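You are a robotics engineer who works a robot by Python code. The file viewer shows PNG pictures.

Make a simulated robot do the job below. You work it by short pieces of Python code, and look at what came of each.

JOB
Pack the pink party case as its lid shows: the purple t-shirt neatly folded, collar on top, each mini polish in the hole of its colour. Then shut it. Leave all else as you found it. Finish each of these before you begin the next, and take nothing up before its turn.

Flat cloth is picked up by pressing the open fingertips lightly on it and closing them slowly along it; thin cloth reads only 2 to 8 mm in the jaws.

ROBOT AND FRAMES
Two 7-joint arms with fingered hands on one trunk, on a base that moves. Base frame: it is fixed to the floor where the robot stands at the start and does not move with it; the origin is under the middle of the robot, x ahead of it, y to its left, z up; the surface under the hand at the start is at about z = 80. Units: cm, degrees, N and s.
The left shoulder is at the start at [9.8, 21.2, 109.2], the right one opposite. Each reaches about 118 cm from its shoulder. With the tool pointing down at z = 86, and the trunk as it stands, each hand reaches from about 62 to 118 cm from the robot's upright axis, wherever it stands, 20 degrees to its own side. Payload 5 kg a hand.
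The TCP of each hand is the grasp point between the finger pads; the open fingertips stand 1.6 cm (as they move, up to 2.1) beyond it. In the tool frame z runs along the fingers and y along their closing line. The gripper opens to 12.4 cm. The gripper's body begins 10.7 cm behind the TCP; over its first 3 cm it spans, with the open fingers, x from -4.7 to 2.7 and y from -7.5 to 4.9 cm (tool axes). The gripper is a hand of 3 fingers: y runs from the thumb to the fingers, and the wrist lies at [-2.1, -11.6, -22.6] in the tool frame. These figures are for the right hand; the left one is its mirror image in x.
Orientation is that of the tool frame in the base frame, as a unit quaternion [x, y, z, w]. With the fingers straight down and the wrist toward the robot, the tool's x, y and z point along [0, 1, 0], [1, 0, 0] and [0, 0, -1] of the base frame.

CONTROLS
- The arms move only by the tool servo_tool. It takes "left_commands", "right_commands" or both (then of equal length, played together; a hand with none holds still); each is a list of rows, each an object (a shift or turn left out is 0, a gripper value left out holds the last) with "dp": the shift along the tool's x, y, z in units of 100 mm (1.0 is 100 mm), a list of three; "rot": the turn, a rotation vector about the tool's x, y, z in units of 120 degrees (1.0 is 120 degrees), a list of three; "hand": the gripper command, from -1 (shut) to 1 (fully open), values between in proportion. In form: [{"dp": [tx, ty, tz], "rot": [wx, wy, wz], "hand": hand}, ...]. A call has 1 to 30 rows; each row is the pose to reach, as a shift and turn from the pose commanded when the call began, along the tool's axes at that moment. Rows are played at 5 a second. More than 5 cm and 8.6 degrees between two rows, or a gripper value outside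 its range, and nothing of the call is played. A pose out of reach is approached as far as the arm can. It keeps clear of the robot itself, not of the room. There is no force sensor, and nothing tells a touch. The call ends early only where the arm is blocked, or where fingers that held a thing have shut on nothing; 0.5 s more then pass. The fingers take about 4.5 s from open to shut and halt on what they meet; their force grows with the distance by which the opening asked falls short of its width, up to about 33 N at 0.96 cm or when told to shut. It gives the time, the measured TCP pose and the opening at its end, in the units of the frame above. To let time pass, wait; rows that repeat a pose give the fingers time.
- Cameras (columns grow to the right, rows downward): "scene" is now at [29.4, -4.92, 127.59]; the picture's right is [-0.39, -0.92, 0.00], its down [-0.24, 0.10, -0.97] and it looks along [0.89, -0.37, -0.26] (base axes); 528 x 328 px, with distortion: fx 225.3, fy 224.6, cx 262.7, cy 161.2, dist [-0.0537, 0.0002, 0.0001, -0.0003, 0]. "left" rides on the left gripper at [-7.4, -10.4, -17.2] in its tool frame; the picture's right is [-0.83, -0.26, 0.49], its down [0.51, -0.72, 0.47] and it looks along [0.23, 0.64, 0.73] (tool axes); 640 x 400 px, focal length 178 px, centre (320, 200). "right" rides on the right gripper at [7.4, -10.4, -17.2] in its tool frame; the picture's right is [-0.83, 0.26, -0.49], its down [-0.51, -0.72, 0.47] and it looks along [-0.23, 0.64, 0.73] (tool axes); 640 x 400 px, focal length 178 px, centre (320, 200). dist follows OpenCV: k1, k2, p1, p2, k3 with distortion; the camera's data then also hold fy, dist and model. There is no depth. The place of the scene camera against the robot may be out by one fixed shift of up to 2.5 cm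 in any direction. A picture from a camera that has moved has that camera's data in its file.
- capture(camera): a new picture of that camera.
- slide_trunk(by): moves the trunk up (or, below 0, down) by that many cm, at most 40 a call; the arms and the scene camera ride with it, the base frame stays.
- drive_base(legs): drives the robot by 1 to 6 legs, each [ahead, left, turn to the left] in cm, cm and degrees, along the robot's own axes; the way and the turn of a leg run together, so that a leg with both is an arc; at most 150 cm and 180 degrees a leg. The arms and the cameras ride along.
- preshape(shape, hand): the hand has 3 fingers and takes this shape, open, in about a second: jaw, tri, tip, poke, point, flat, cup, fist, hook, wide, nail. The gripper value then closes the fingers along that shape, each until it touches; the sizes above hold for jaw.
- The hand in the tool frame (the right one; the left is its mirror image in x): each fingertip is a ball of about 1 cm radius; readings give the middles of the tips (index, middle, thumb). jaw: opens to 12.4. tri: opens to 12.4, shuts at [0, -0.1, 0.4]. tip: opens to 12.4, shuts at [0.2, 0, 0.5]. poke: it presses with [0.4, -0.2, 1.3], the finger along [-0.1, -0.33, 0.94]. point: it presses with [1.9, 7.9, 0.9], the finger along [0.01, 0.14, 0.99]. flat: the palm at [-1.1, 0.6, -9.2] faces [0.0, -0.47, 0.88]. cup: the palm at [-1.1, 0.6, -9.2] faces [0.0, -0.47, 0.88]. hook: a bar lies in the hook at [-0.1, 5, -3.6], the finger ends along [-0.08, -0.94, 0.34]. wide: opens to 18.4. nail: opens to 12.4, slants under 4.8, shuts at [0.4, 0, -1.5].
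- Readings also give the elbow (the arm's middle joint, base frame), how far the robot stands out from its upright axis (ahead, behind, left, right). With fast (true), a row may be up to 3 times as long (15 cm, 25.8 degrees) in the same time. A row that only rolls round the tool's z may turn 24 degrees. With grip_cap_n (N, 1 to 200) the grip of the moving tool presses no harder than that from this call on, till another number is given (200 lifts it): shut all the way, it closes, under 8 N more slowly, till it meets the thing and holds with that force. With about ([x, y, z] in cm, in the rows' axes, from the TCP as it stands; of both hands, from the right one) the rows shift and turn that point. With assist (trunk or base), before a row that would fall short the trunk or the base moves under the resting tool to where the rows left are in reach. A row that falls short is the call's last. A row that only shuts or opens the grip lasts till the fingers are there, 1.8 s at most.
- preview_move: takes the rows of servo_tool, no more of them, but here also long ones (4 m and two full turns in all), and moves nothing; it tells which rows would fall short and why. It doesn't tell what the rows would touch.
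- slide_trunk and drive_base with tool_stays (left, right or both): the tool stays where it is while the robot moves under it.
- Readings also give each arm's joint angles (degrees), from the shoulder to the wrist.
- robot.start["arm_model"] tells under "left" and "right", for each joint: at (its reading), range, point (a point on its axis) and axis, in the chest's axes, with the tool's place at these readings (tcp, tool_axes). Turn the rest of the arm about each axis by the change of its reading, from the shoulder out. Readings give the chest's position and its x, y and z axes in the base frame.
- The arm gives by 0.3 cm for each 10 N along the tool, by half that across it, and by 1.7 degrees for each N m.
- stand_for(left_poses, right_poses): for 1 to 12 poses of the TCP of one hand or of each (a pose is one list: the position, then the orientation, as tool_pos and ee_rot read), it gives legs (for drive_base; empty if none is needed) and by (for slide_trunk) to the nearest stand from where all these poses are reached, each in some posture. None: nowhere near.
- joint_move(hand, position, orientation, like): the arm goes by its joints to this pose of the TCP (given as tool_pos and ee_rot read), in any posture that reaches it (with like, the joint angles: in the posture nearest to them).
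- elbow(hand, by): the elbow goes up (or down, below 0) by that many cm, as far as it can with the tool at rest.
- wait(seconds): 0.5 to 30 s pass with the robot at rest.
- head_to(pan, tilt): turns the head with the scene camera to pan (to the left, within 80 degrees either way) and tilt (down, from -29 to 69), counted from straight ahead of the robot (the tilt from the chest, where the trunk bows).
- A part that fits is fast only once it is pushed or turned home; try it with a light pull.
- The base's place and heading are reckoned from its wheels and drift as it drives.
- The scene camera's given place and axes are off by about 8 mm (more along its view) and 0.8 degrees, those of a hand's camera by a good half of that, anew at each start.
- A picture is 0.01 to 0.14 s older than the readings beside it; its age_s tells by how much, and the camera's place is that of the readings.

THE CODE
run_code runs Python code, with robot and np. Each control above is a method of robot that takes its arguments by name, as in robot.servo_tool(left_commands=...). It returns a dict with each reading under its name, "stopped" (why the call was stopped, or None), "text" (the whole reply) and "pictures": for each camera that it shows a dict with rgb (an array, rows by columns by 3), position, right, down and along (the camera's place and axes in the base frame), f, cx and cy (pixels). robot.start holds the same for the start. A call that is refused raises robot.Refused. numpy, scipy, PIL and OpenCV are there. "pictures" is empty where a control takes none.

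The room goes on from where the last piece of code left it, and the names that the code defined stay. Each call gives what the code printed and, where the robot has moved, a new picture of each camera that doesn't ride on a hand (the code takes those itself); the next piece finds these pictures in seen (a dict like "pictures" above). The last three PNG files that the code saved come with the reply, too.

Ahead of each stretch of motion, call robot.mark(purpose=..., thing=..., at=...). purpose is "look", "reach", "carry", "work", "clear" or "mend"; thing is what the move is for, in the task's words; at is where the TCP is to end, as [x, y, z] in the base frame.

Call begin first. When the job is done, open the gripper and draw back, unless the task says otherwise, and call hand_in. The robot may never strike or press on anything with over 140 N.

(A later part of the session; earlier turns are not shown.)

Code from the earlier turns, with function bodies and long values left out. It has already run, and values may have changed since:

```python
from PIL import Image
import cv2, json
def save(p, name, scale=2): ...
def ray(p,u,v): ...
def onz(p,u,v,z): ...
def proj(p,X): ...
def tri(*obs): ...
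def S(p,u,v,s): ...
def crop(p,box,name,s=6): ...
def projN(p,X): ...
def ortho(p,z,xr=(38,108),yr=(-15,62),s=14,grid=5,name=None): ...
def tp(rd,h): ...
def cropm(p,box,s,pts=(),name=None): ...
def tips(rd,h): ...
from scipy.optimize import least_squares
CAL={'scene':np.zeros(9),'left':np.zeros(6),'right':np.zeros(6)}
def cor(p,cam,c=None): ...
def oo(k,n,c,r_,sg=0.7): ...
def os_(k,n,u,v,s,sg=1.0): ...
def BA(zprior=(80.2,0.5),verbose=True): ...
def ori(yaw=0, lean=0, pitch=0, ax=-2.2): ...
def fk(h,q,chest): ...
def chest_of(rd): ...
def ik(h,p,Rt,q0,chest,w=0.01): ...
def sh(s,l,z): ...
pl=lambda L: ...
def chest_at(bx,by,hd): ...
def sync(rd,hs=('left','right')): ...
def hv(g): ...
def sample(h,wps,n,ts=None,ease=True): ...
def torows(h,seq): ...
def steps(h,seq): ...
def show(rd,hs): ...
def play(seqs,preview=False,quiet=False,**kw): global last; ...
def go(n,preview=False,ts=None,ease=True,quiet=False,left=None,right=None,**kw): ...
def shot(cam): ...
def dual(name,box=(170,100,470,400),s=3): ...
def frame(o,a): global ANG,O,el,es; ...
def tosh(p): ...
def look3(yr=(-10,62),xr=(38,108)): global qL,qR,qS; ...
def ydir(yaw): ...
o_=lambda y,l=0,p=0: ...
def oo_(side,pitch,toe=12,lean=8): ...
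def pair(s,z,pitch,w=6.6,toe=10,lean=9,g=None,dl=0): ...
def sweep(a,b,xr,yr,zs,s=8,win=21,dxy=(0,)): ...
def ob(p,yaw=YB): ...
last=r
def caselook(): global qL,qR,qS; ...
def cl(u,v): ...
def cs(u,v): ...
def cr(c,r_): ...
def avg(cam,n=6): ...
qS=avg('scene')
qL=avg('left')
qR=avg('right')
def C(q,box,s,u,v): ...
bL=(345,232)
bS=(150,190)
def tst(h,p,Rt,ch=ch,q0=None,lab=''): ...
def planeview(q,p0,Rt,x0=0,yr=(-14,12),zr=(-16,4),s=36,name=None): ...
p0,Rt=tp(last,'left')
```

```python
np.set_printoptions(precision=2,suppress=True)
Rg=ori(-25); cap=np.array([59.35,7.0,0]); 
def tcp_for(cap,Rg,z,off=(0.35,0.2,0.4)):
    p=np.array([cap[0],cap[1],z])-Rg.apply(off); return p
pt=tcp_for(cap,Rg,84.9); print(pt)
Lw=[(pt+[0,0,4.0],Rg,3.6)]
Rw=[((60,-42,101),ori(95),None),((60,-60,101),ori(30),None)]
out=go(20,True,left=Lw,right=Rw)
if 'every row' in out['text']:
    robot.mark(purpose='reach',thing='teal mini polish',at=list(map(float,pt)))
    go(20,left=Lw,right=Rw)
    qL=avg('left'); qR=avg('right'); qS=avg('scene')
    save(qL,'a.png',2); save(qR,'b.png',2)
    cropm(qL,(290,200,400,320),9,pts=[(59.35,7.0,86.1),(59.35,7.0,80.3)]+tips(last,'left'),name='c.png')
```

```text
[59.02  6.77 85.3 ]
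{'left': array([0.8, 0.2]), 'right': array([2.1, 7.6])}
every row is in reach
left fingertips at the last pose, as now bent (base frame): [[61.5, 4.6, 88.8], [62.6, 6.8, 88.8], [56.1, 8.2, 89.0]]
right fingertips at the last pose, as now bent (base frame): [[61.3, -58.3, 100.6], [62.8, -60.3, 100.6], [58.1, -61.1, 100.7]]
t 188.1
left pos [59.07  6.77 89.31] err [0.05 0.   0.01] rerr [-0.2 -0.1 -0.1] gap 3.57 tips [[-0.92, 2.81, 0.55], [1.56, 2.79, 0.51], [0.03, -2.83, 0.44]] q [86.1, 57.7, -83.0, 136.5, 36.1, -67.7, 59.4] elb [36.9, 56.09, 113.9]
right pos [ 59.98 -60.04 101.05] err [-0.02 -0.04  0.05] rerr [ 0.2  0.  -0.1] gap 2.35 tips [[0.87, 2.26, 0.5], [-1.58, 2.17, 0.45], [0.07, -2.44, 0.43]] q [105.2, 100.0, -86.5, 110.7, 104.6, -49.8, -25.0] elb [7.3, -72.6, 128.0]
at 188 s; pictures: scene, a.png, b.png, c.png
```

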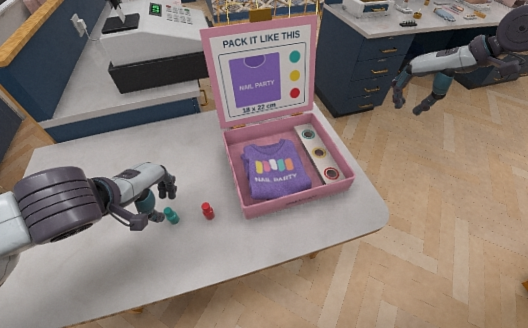

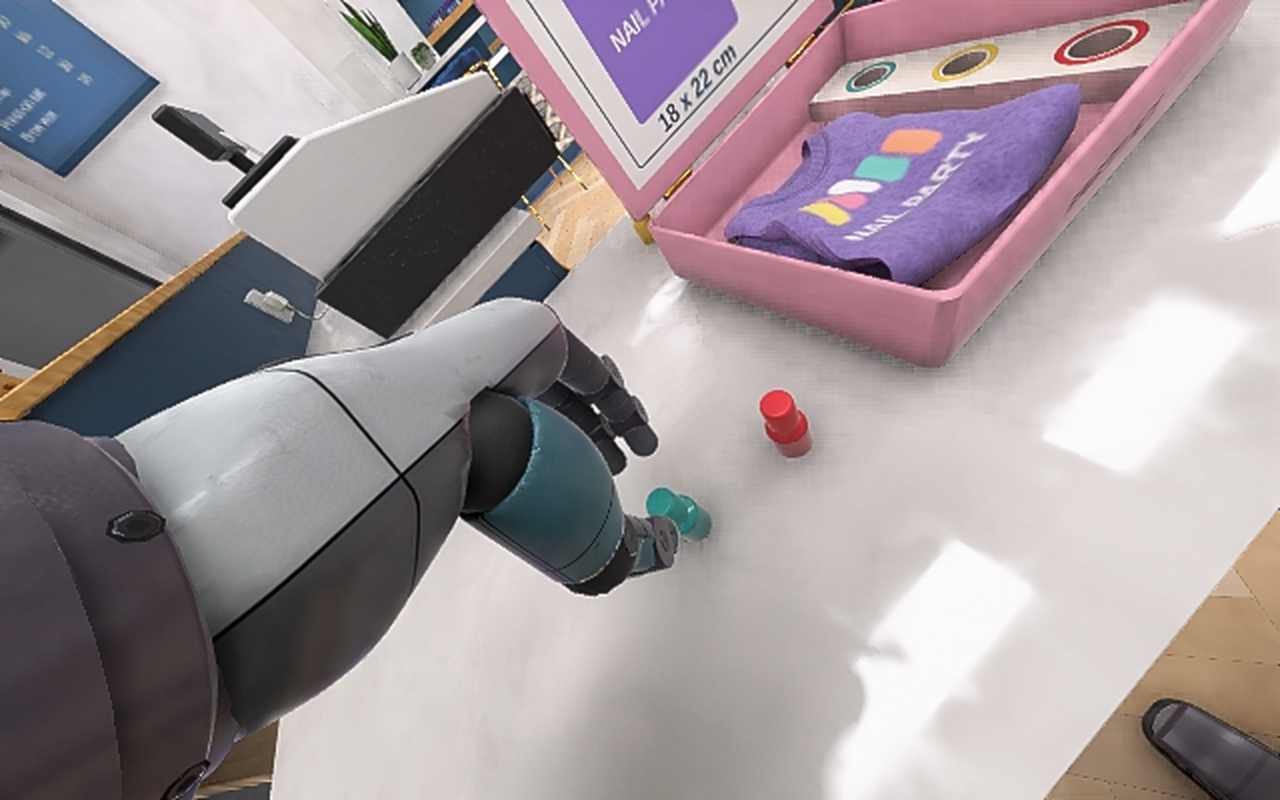

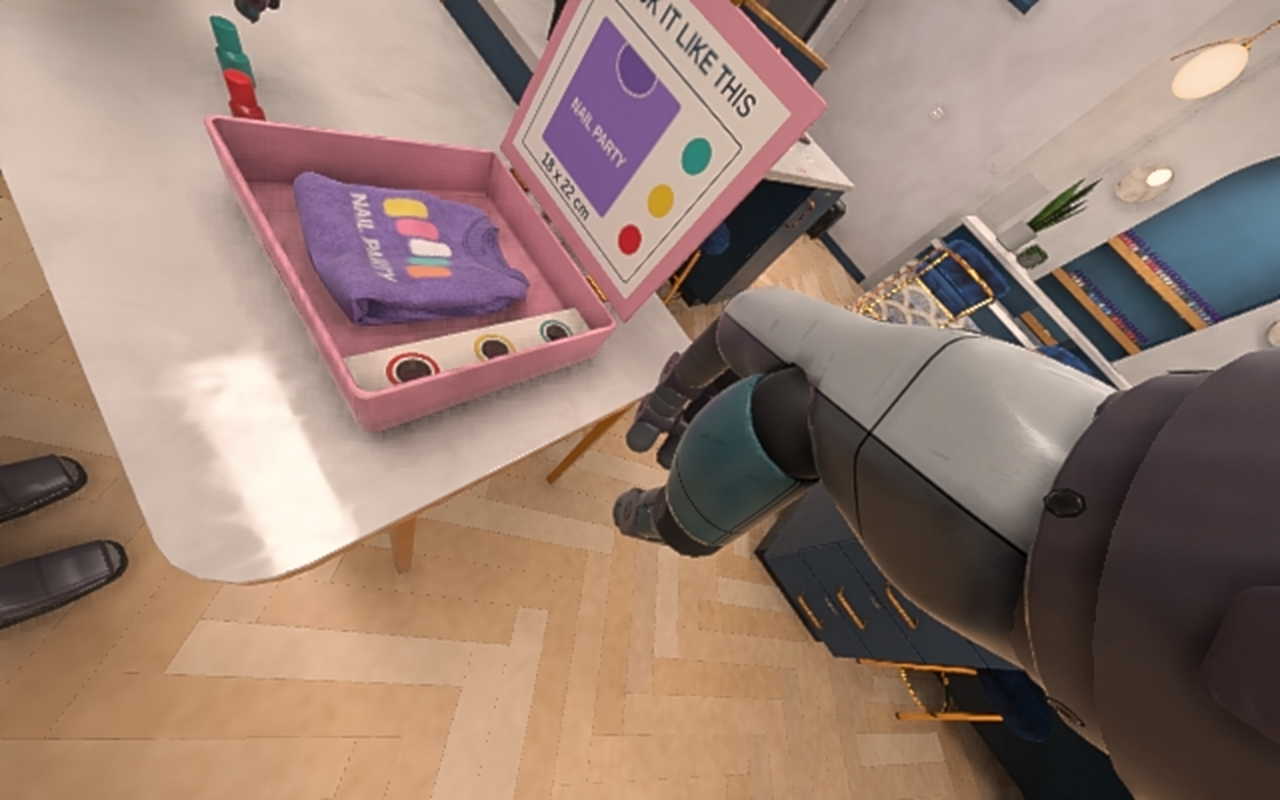

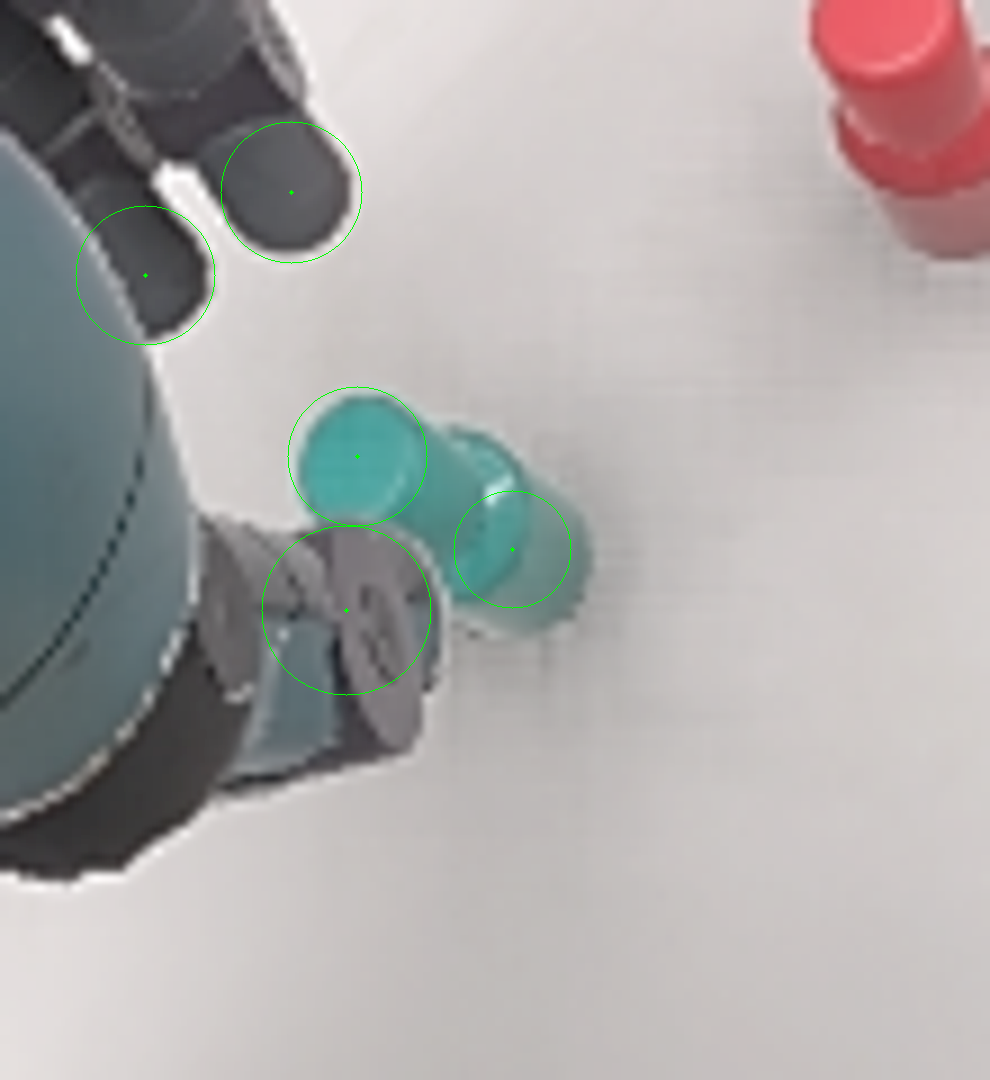

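```python
c=onz(*C(qL,(290,200),9,361,464),86.1); print(c, onz(*C(qL,(290,200),9,520,560),80.3))
qL_teal=qL; qR_park=qR; qS_park=qS
pt=tcp_for(c,Rg,84.9,off=(0.33,0.2,0.45)); print(pt)
robot.mark(purpose='reach',thing='teal mini polish',at=list(map(float,pt)))
go(6,left=[(pt,Rg,3.0)])
go(3,left=[(pt,Rg,0.0)],ts=[1.0],ease=False,grip_cap_n=7) if False else None
rd=play({'left':[(pt,Rg,0.0)]*2},grip_cap_n=7)
qL=avg('left'); qR=avg('right')
cropm(qL,(290,200,400,320),9,pts=[(c[0],c[1],86.1),(c[0],c[1],80.3)]+tips(last,'left'),name='c.png')
cropm(qR,(90,0,160,70),12,name='b.png')
```

```text
[59.22  7.05 86.1 ] [59.13  7.04 80.3 ]
[58.9   6.83 85.35]
t 189.5
left pos [58.95  6.79 85.32] err [ 0.05 -0.04 -0.03] rerr [-0.1 -0.1 -0.1] gap 3.03 tips [[-0.88, 2.5, 0.47], [1.64, 2.53, 0.51], [0.01, -2.63, 0.35]] q [83.1, 57.1, -85.2, 134.3, 31.2, -65.1, 60.2] elb [36.41, 55.8, 112.31]
t 191.2
left pos [58.94  6.8  85.37] err [ 0.04 -0.03  0.02] rerr [-0.2 -0.1 -0.1] gap 1.16 tips [[-0.89, 1.38, 0.33], [1.59, 1.72, 0.52], [-0.08, -1.64, 0.45]] q [83.1, 57.1, -85.2, 134.4, 31.2, -65.1, 60.2] elb [36.41, 55.8, 112.31]
at 191 s; pictures: scene, c.png, b.png
```

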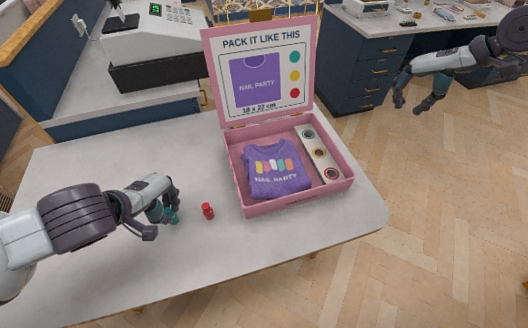

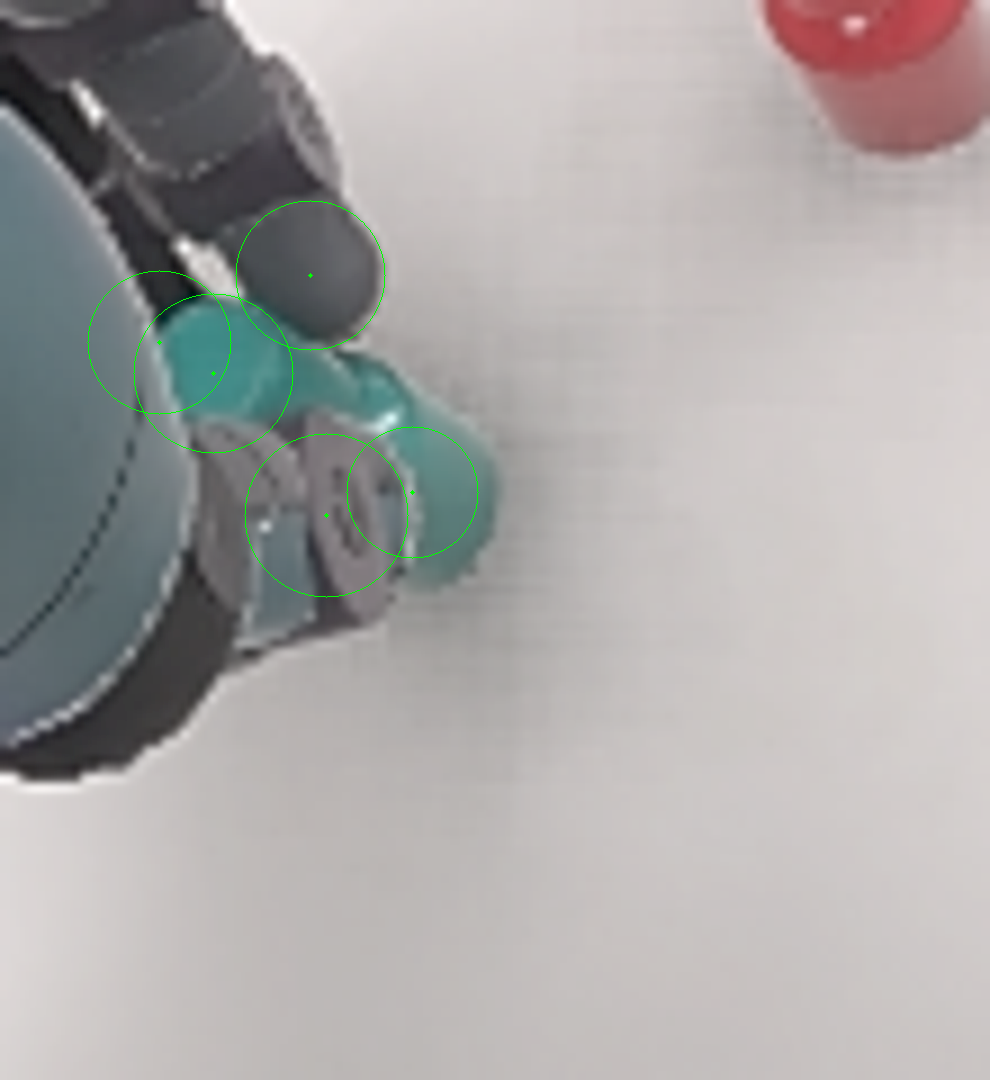

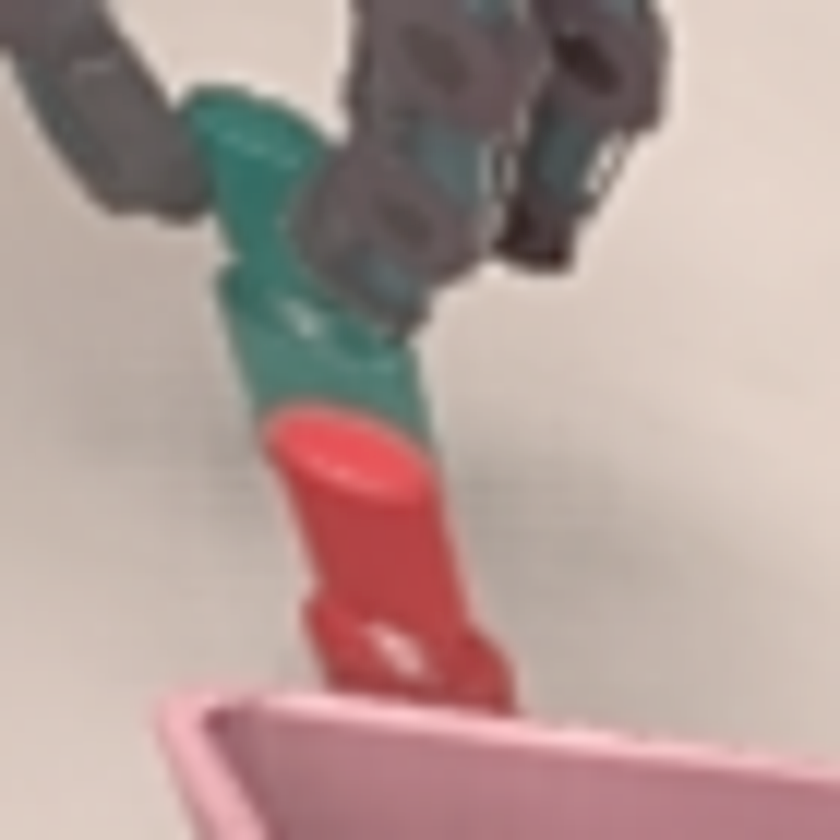

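```python
p0,R0=tp(last,'left')
bot=onz(*C(qL,(290,200),9,414,503),80.3); offB=R0.inv().apply(bot-p0); print('bottom in tool',offB)
HT=np.array([74.3,-40.3,83.05]); HY=np.array([65.8,-39.95,83.05]); HR=np.array([57.3,-39.6,83.05])
Rp=ori(2)
ph=HT+[0,0,1.5]-Rp.apply(offB); print(ph)
Lw=[(pt+[0.2,-0.3,6],Rg,0),((62,-6,95.5),ori(-19),0),((69,-28,96),ori(-6),0),(ph+[-0.3,0.5,3.5],Rp,0),(ph,Rp,0)]
out=go(27,True,left=Lw)
if 'every row' in out['text']:
    robot.mark(purpose='carry',thing='teal mini polish',at=list(map(float,ph-[0,0,3.8])))
    go(27,left=Lw)
    qL=avg('left'); qR=avg('right'); qS=avg('scene')
    p0,R0=tp(last,'left'); B=p0+R0.apply(offB)
    save(qL,'a.png',2)
    cropm(qL,(290,200,400,320),9,pts=[B,HT],name='c.png')
    cropm(qR,(240,120,320,190),12,pts=[B,HT],name='b.png')
```

```text
bottom in tool [ 0.38 -0.03  5.07]
[ 74.34 -40.68  89.62]
{'left': array([3.1, 1.6])}
every row is in reach
left fingertips at the last pose, as now bent (base frame): [[75.7, -41.6, 89.2], [76.0, -39.0, 89.1], [72.7, -40.9, 89.2]]
t 197.1
left pos [ 74.31 -40.66  89.59] err [-0.03  0.02 -0.03] rerr [ 0.2 -0.1 -0.2] gap 1.05 tips [[-0.82, 1.35, 0.38], [1.62, 1.65, 0.49], [-0.08, -1.64, 0.45]] q [97.2, -11.3, -89.3, 74.6, 35.7, -88.2, 88.2] elb [55.9, 4.78, 113.61]
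at 197 s; pictures: scene, a.png, c.png, b.png
```

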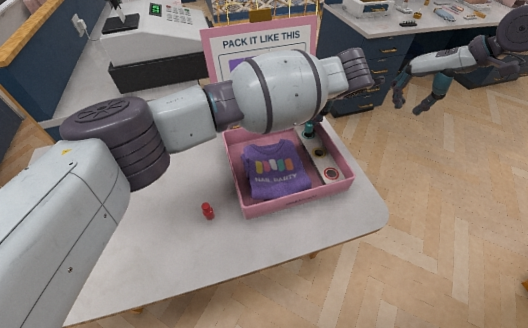

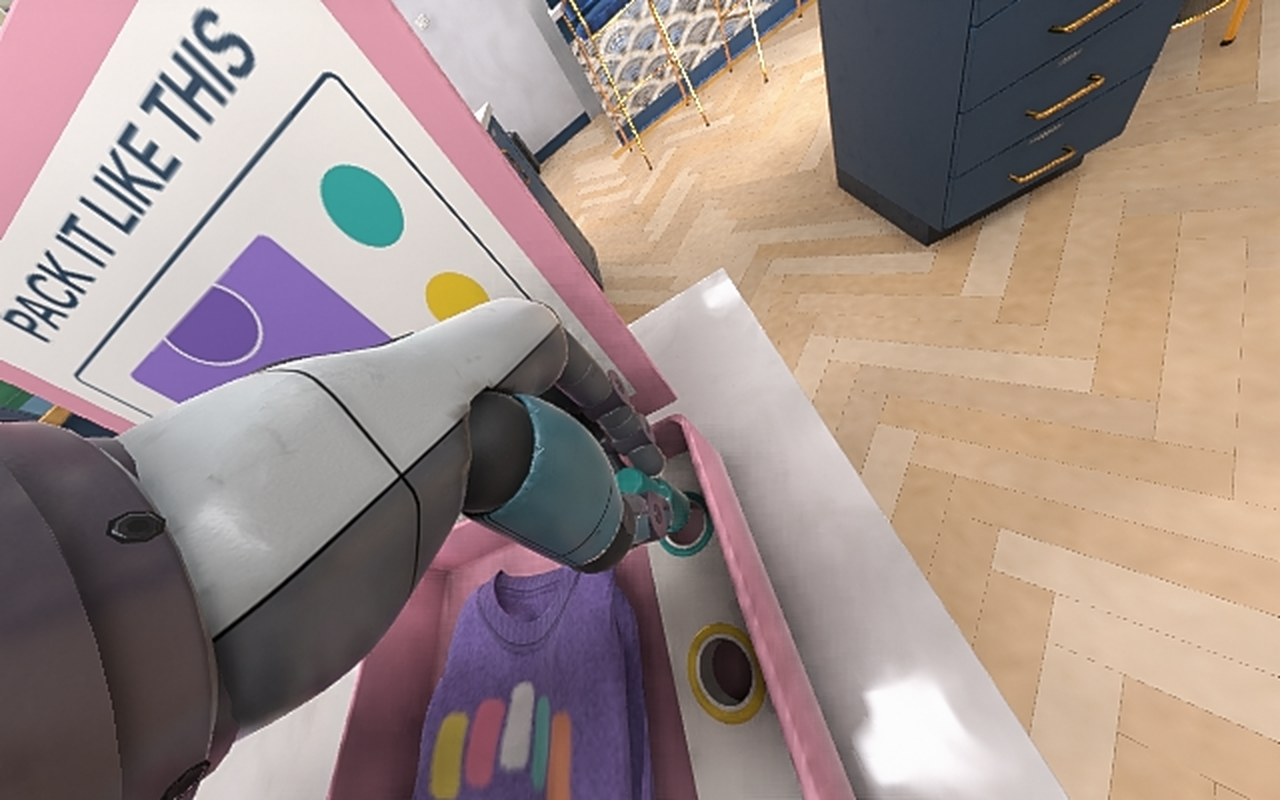

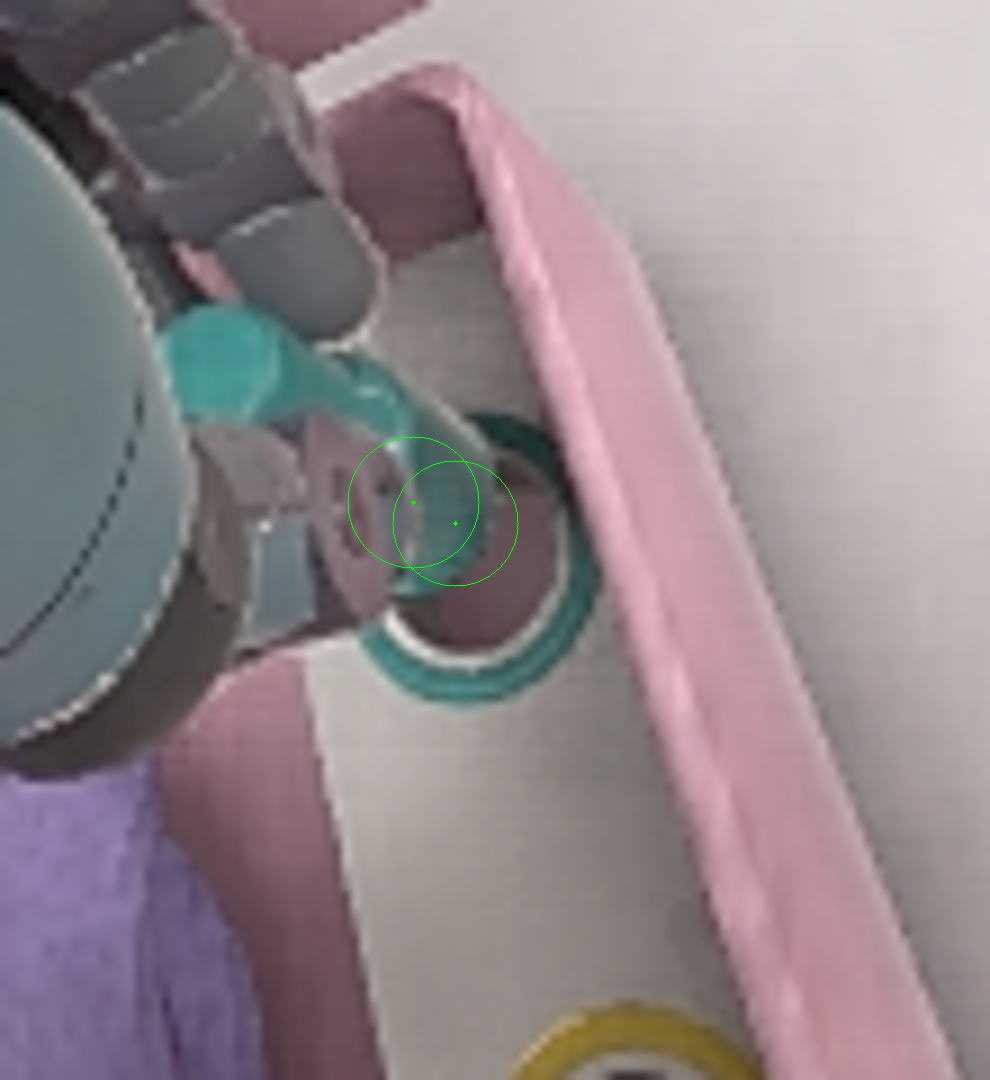

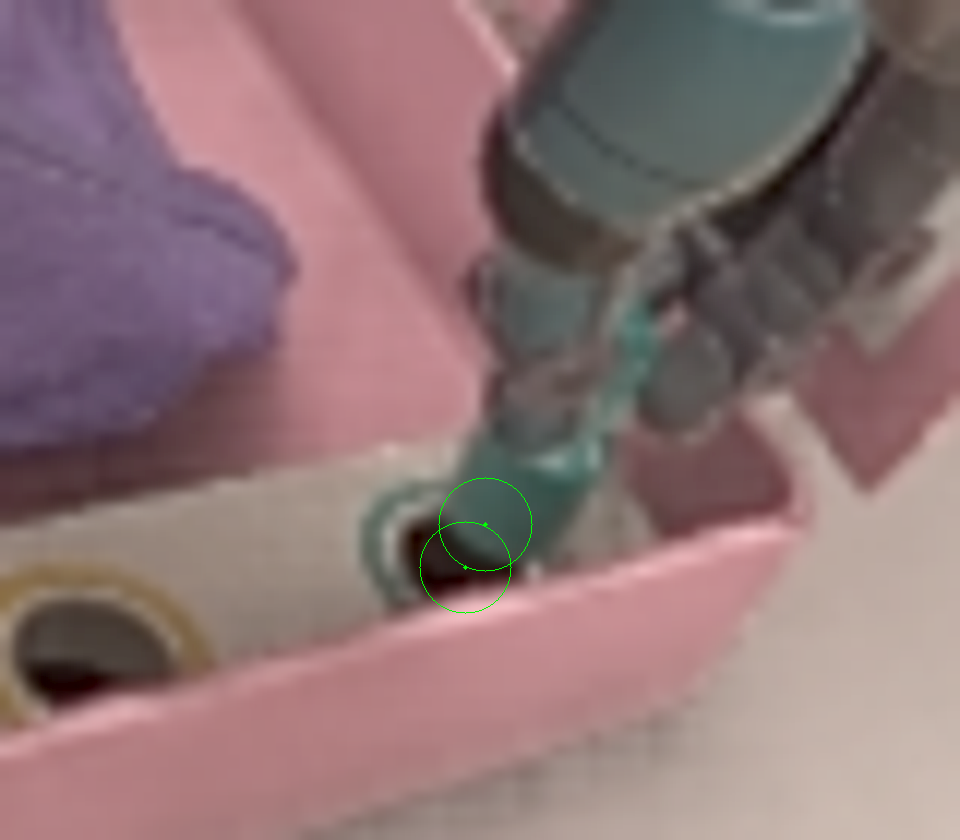

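```python
def topv(q,z,c,half=4,s=60,circles=(),name=None,halfy=None):
    hy=halfy or half
    xr=(c[0]-half,c[0]+half); yr=(c[1]-hy,c[1]+hy)
    im=ortho(q,z,xr,yr,s=s,grid=0); im=(255*(im/255.)**0.7).astype(np.uint8).copy()
    for (x,y,r,col) in circles:
        cv2.circle(im,(int(round((yr[1]-y)*s*16)),int(round((xr[1]-x)*s*16))),int(r*s*16),col,1,cv2.LINE_AA,4)
    if name: Image.fromarray(im).save(name)
    return im
from scipy.ndimage import map_coordinates
def ringfit(q,z,c0,kind,rin=1.8,rout=2.2,angs=None):
    # fit outer edge of the coloured ring by radial saturation profile
    hsv=q['rgb'].astype(float); r_,g_,b_=hsv[...,0],hsv[...,1],hsv[...,2]; tot=r_+g_+b_+1
    ch={'teal':(g_-r_)/tot,'yellow':((r_+g_)/2-b_)/tot,'red':(r_-g_)/tot}[kind]
    c=np.array(c0[:2],float); angs=np.radians(np.arange(0,360,6) if angs is None else np.array(angs))
    for it in range(4):
        P=[]
        for a in angs:
            rr=np.arange(1.55,2.75,0.02); X=np.stack([c[0]+rr*np.cos(a),c[1]+rr*np.sin(a),np.full_like(rr,z)],-1)
            u,v=projN(q,X); pr=map_coordinates(ch,[v,u],order=1); base=np.median(pr[-8:]); w=pr-base
            if w.max()<0.04: continue
            w=np.clip(w-0.5*w.max(),0,None); rm=(w*rr).sum()/w.sum(); P.append([c[0]+rm*np.cos(a),c[1]+rm*np.sin(a)])
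        P=np.array(P); s=least_squares(lambda x:np.linalg.norm(P-x[:2],axis=1)-x[2],[c[0],c[1],2.0],loss='soft_l1',f_scale=0.03); c=s.x[:2]
    return s.x,len(P),np.std(s.fun)
print('teal',ringfit(qL,83.05,(73.8,-40.2),'teal',angs=np.arange(130,300,5)))
print('yellow',ringfit(qL,83.05,(65.4,-39.9),'yellow',angs=np.arange(-40,220,5)))
print('B',B)
i1=topv(qL,83.05,(73.9,-40.3),4,60,[(B[0],B[1],1.25,(0,255,0))])
i2=topv(qL,B[2],(73.9,-40.3),4,60,[(B[0],B[1],1.25,(0,255,0))])
i3=topv(qR,83.05,(73.9,-40.3),4,60,[(B[0],B[1],1.25,(0,255,0))])
i4=topv(qR,B[2],(73.9,-40.3),4,60,[(B[0],B[1],1.25,(0,255,0))])
i5=topv(qS,83.05,(73.9,-40.3),4,60,[(B[0],B[1],1.25,(0,255,0))])
i6=topv(qS,B[2],(73.9,-40.3),4,60,[(B[0],B[1],1.25,(0,255,0))])
Image.fromarray(np.vstack([np.hstack([i1,i3,i5]),np.hstack([i2,i4,i6])])).save('a.png')
for k,h in (('teal',HT),('yellow',HY),('red',HR)): print(k,'Rpark',ringfit(qR_park,83.05,h,k,angs=np.arange(-20,200,5)),'S',ringfit(qS_park,83.05,h,k))
```

```text
teal (array([ 73.63, -40.31,   1.79]), 34, np.float64(0.038390433127706326))
yellow (array([ 65.43, -39.98,   1.96]), 52, np.float64(0.006531296773934448))
B [ 74.28 -40.26  84.52]
teal Rpark (array([ 74.32, -40.09,   1.86]), 31, np.float64(0.01474683061417521)) S (array([ 74.35, -40.15,   1.89]), 43, np.float64(0.012940855367104572))
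yellow Rpark (array([ 65.9 , -39.81,   1.98]), 44, np.float64(0.02176023183028695)) S (array([ 65.84, -39.84,   1.87]), 60, np.float64(0.02174498006425686))
red Rpark (array([ 57.45, -39.44,   1.98]), 44, np.float64(0.010603699803711925)) S (array([ 57.38, -39.45,   1.92]), 60, np.float64(0.040410337883824796))
at 197 s; pictures: a.png
```

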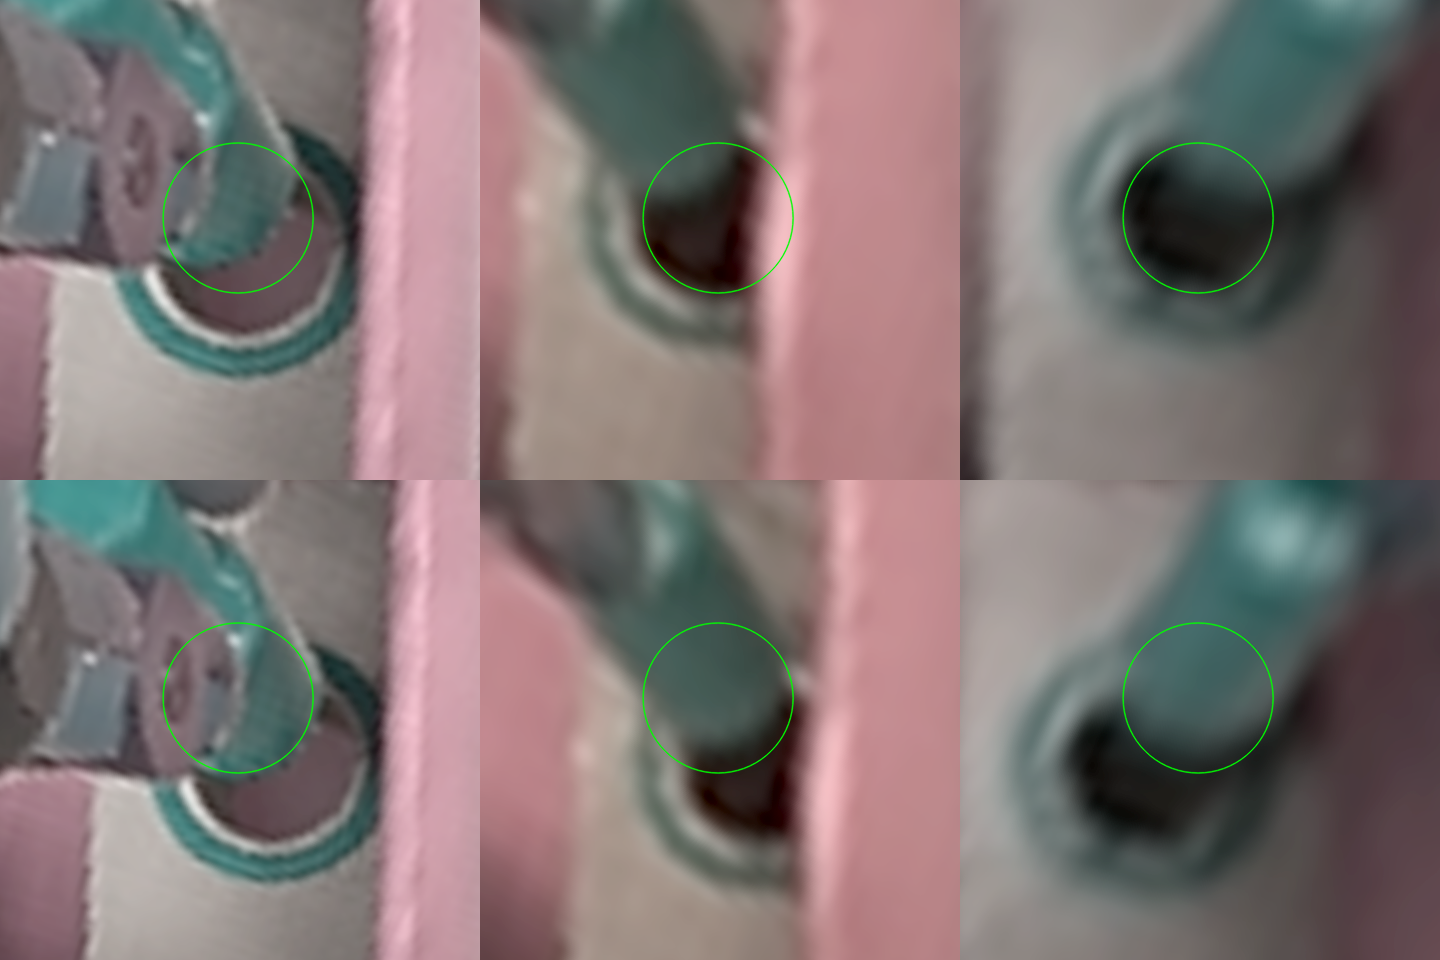

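```python
p1=ph+[-0.43,0.06,0]
go(7,left=[(p1+[0,0,-0.7],Rp,0),(p1+[0,0,-2.3],Rp,0)],ts=[0.45,1])
def holelook(H):
    global qL,qR,qS
    qL=avg('left'); qR=avg('right'); qS=avg('scene')
    p0,R0=tp(last,'left'); B=p0+R0.apply(offB); print('B',B)
    cropm(qL,(290,200,400,320),9,pts=[B],name='c.png')
    ims=[topv(q,83.05,H,4,60,[(B[0],B[1],1.25,(0,255,0))]) for q in (qL,qR,qS)]
    ims2=[topv(q,B[2],H,4,60,[(B[0],B[1],1.25,(0,255,0))]) for q in (qL,qR,qS)]
    Image.fromarray(np.vstack([np.hstack(ims),np.hstack(ims2)])).save('a.png'); return B
holelook(HT)
```

```text
t 198.9
left pos [ 73.87 -40.67  87.25] err [-0.04 -0.05 -0.07] rerr [ 0.1 -0.1 -0.2] gap 1.05 tips [[-0.82, 1.35, 0.38], [1.62, 1.65, 0.49], [-0.08, -1.64, 0.45]] q [95.5, -11.3, -90.2, 74.2, 34.1, -87.2, 88.8] elb [55.4, 4.8, 112.19]
B [ 73.84 -40.29  82.18]
at 199 s; pictures: scene, c.png, a.png
```

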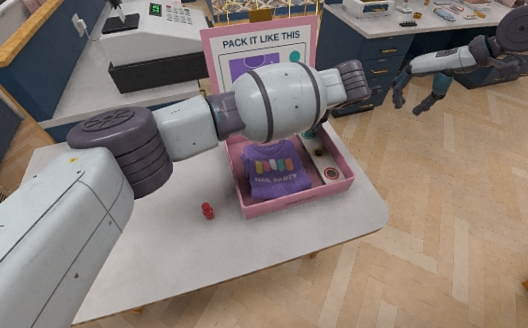

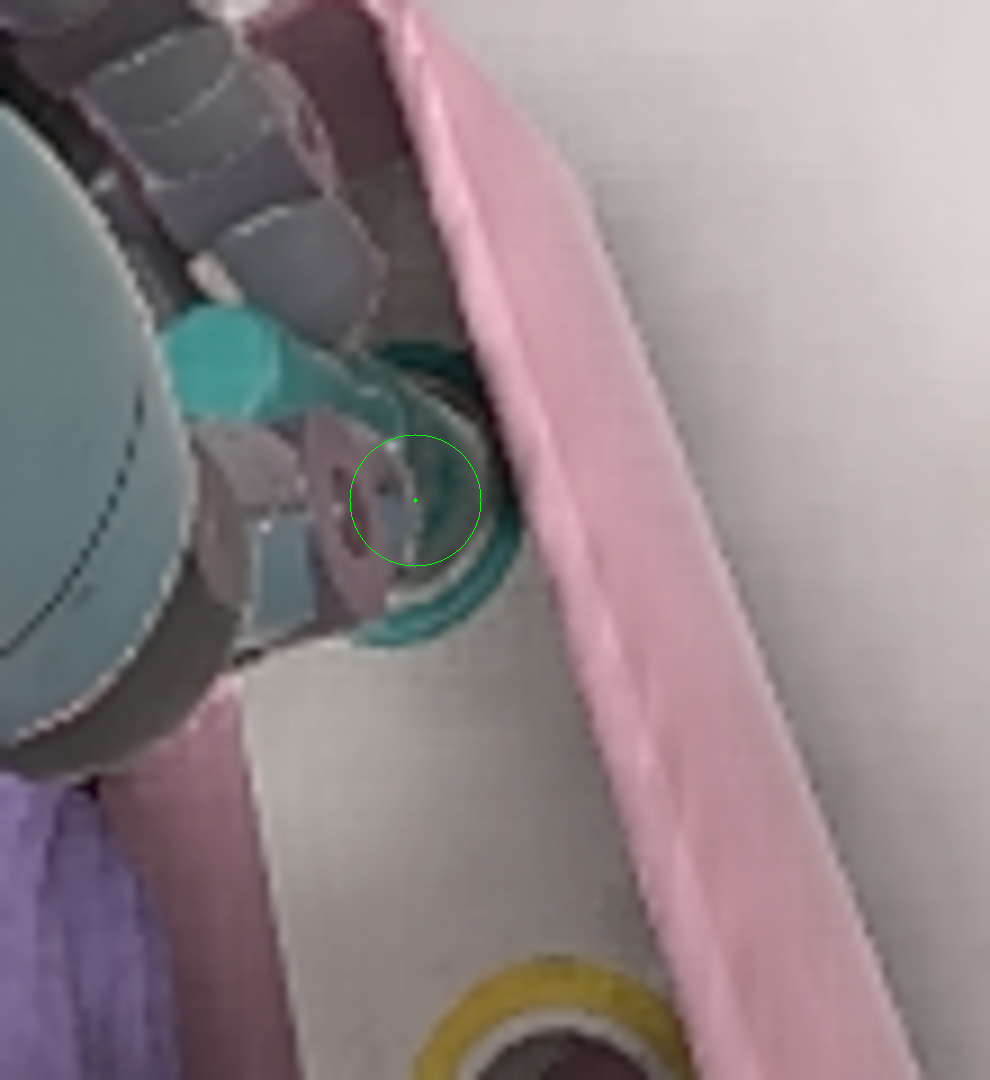

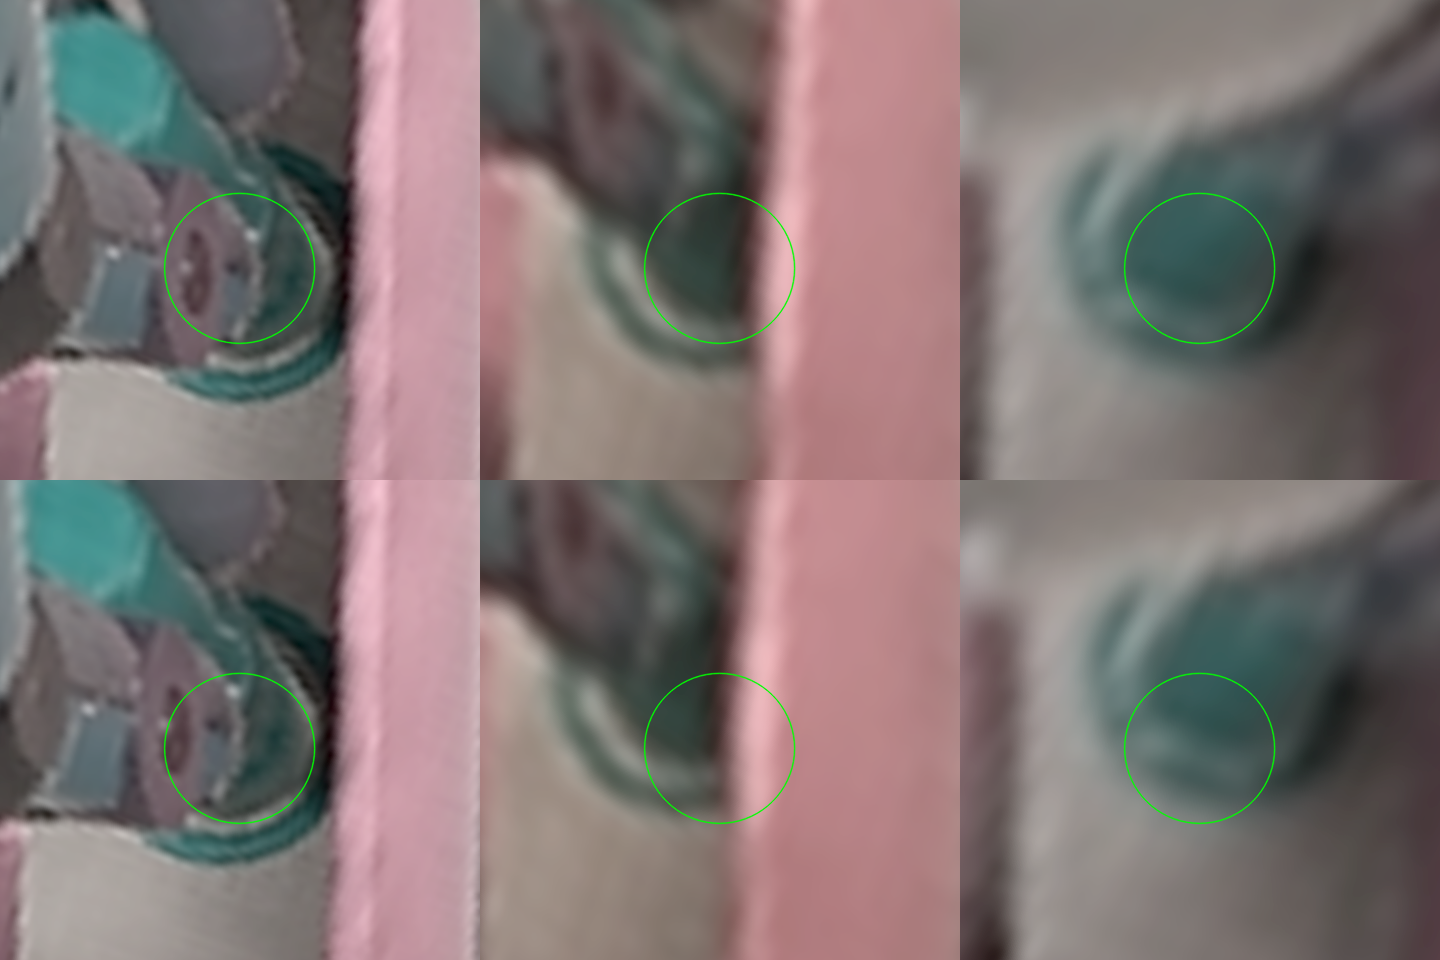

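```python
p0,R0=tp(last,'left')
planeview(qL,p0,R0,-1.85,yr=(-8,12),zr=(-12,4),s=45,name='a.png')
planeview(qR,p0,R0,-1.85,yr=(-8,12),zr=(-12,4),s=45,name='b.png')
cropm(qR,(250,100,340,180),11,name='c.png')
print(R0.inv().apply(qR['position']-p0))
```

```text
[-17.35 -26.89 -30.9 ]
at 199 s; pictures: a.png, b.png, c.png
```

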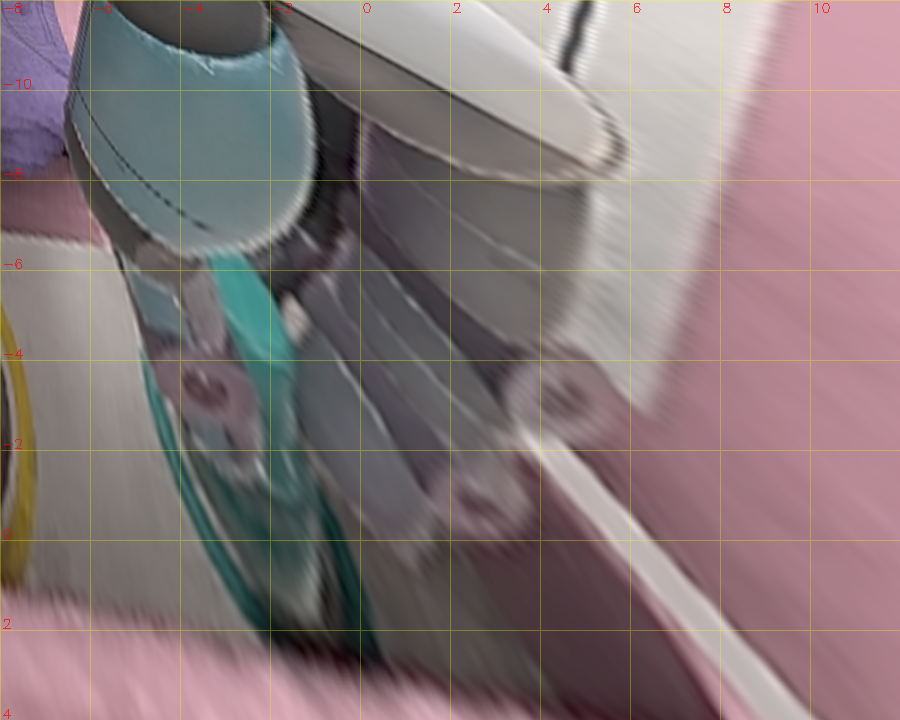

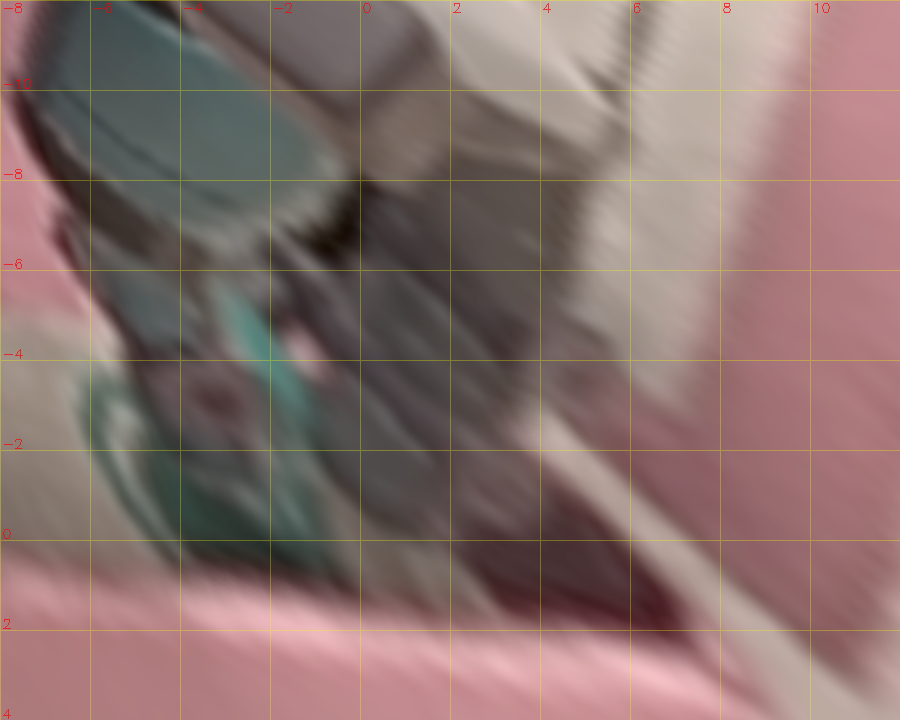

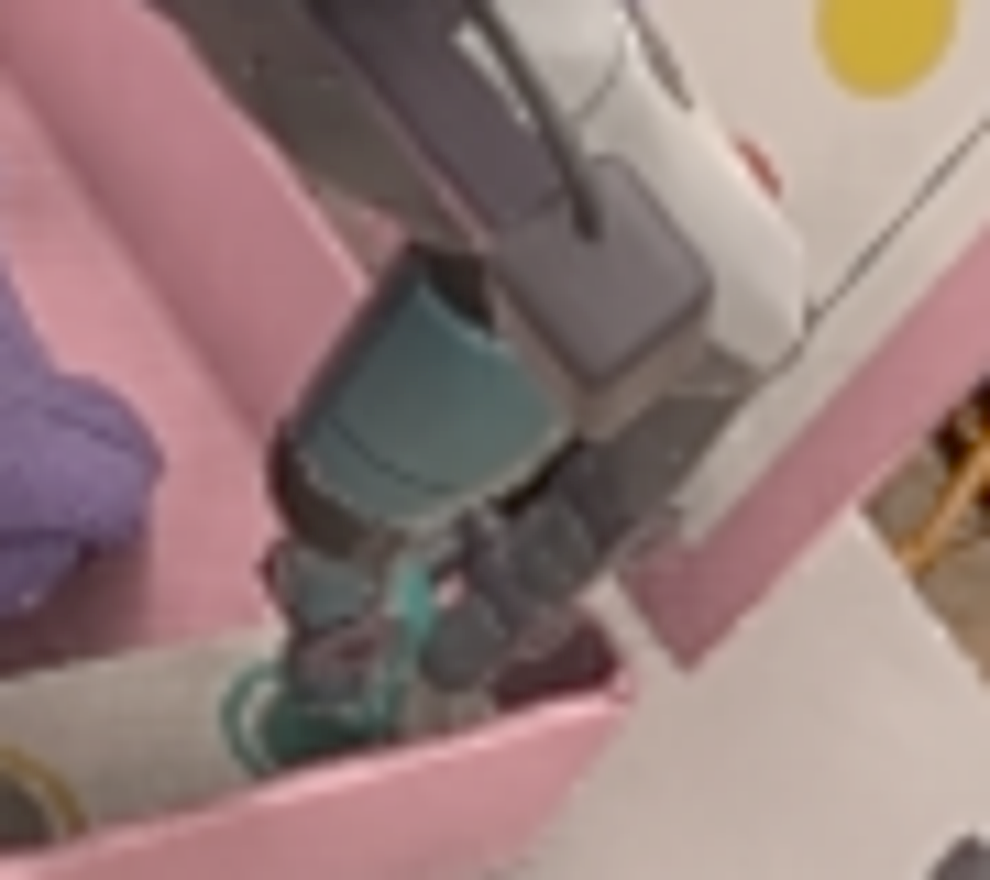

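```python
pd=np.array([p1[0]-0.05,p1[1],85.8])
go(4,left=[(pd,Rp,0)])
robot.mark(purpose='clear',thing='teal mini polish',at=[float(pd[0]),float(pd[1]),92.0])
play({'left':[(pd+[-0.12,0,0],Rp,2.1)]*2})
cr=onz(*S(qL_teal,778,403,2),86.1); print('red',cr)
Rg=ori(-20); pr=tcp_for(cr,Rg,84.9,off=(0.33,0.1,0.45))
Lw=[(pd+[-0.15,0,2.2],Rp,2.2),(pd+[-0.7,0.7,5.5],Rp,2.6),((68,-28,93.5),ori(-5),3.2),((59.5,-8,93),ori(-17),3.6),(pr+[0,0,4],Rg,3.6)]
ts=[0.12,0.22,0.45,0.82,1]
out=go(26,True,left=Lw,ts=ts)
if 'every row' in out['text'] and last['left_finger_gap']>1.7:
    robot.mark(purpose='reach',thing='red mini polish',at=list(map(float,pr)))
    go(26,left=Lw,ts=ts)
    qL=avg('left'); qR=avg('right'); qS=avg('scene')
    cropm(qR,(170,120,320,220),7,name='b.png')
    save(qL,'a.png',2)
    cropm(qL,(290,200,400,320),9,pts=[(cr[0],cr[1],86.1),(cr[0],cr[1],80.3)],name='c.png')
```

```text
t 200.0
left pos [ 73.84 -40.69  85.86] err [-0.02 -0.07  0.06] rerr [ 0.1 -0.1 -0.2] gap 1.05 tips [[-0.82, 1.35, 0.38], [1.62, 1.65, 0.49], [-0.08, -1.64, 0.45]] q [94.5, -11.4, -90.7, 73.5, 33.3, -86.4, 88.9] elb [55.11, 4.69, 111.41]
t 200.8
left pos [ 73.73 -40.63  85.75] err [-0.01 -0.01 -0.05] rerr [ 0.1 -0.1 -0.2] gap 1.43 tips [[-0.83, 1.69, 0.41], [1.53, 1.87, 0.47], [-0.1, -1.87, 0.43]] q [94.4, -11.3, -90.7, 73.7, 33.2, -86.5, 89.1] elb [55.1, 4.69, 111.28]
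red [57.3  -2.45 86.1 ]
{'left': array([3.3, 1.6])}
every row is in reach
left fingertips at the last pose, as now bent (base frame): [[58.5, -4.1, 88.9], [59.5, -1.9, 88.8], [55.2, -2.2, 88.9]]
at 201 s; pictures: scene
```

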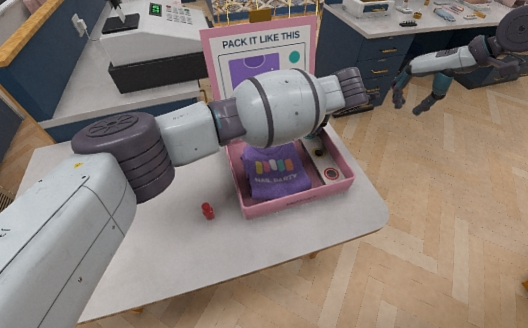

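```python
r=robot.capture(camera='left'); print(r['text'][:900])
holelook(HT)
```

```text
taken
B [ 73.7  -40.25  80.68]
at 201 s; pictures: c.png, a.png
```

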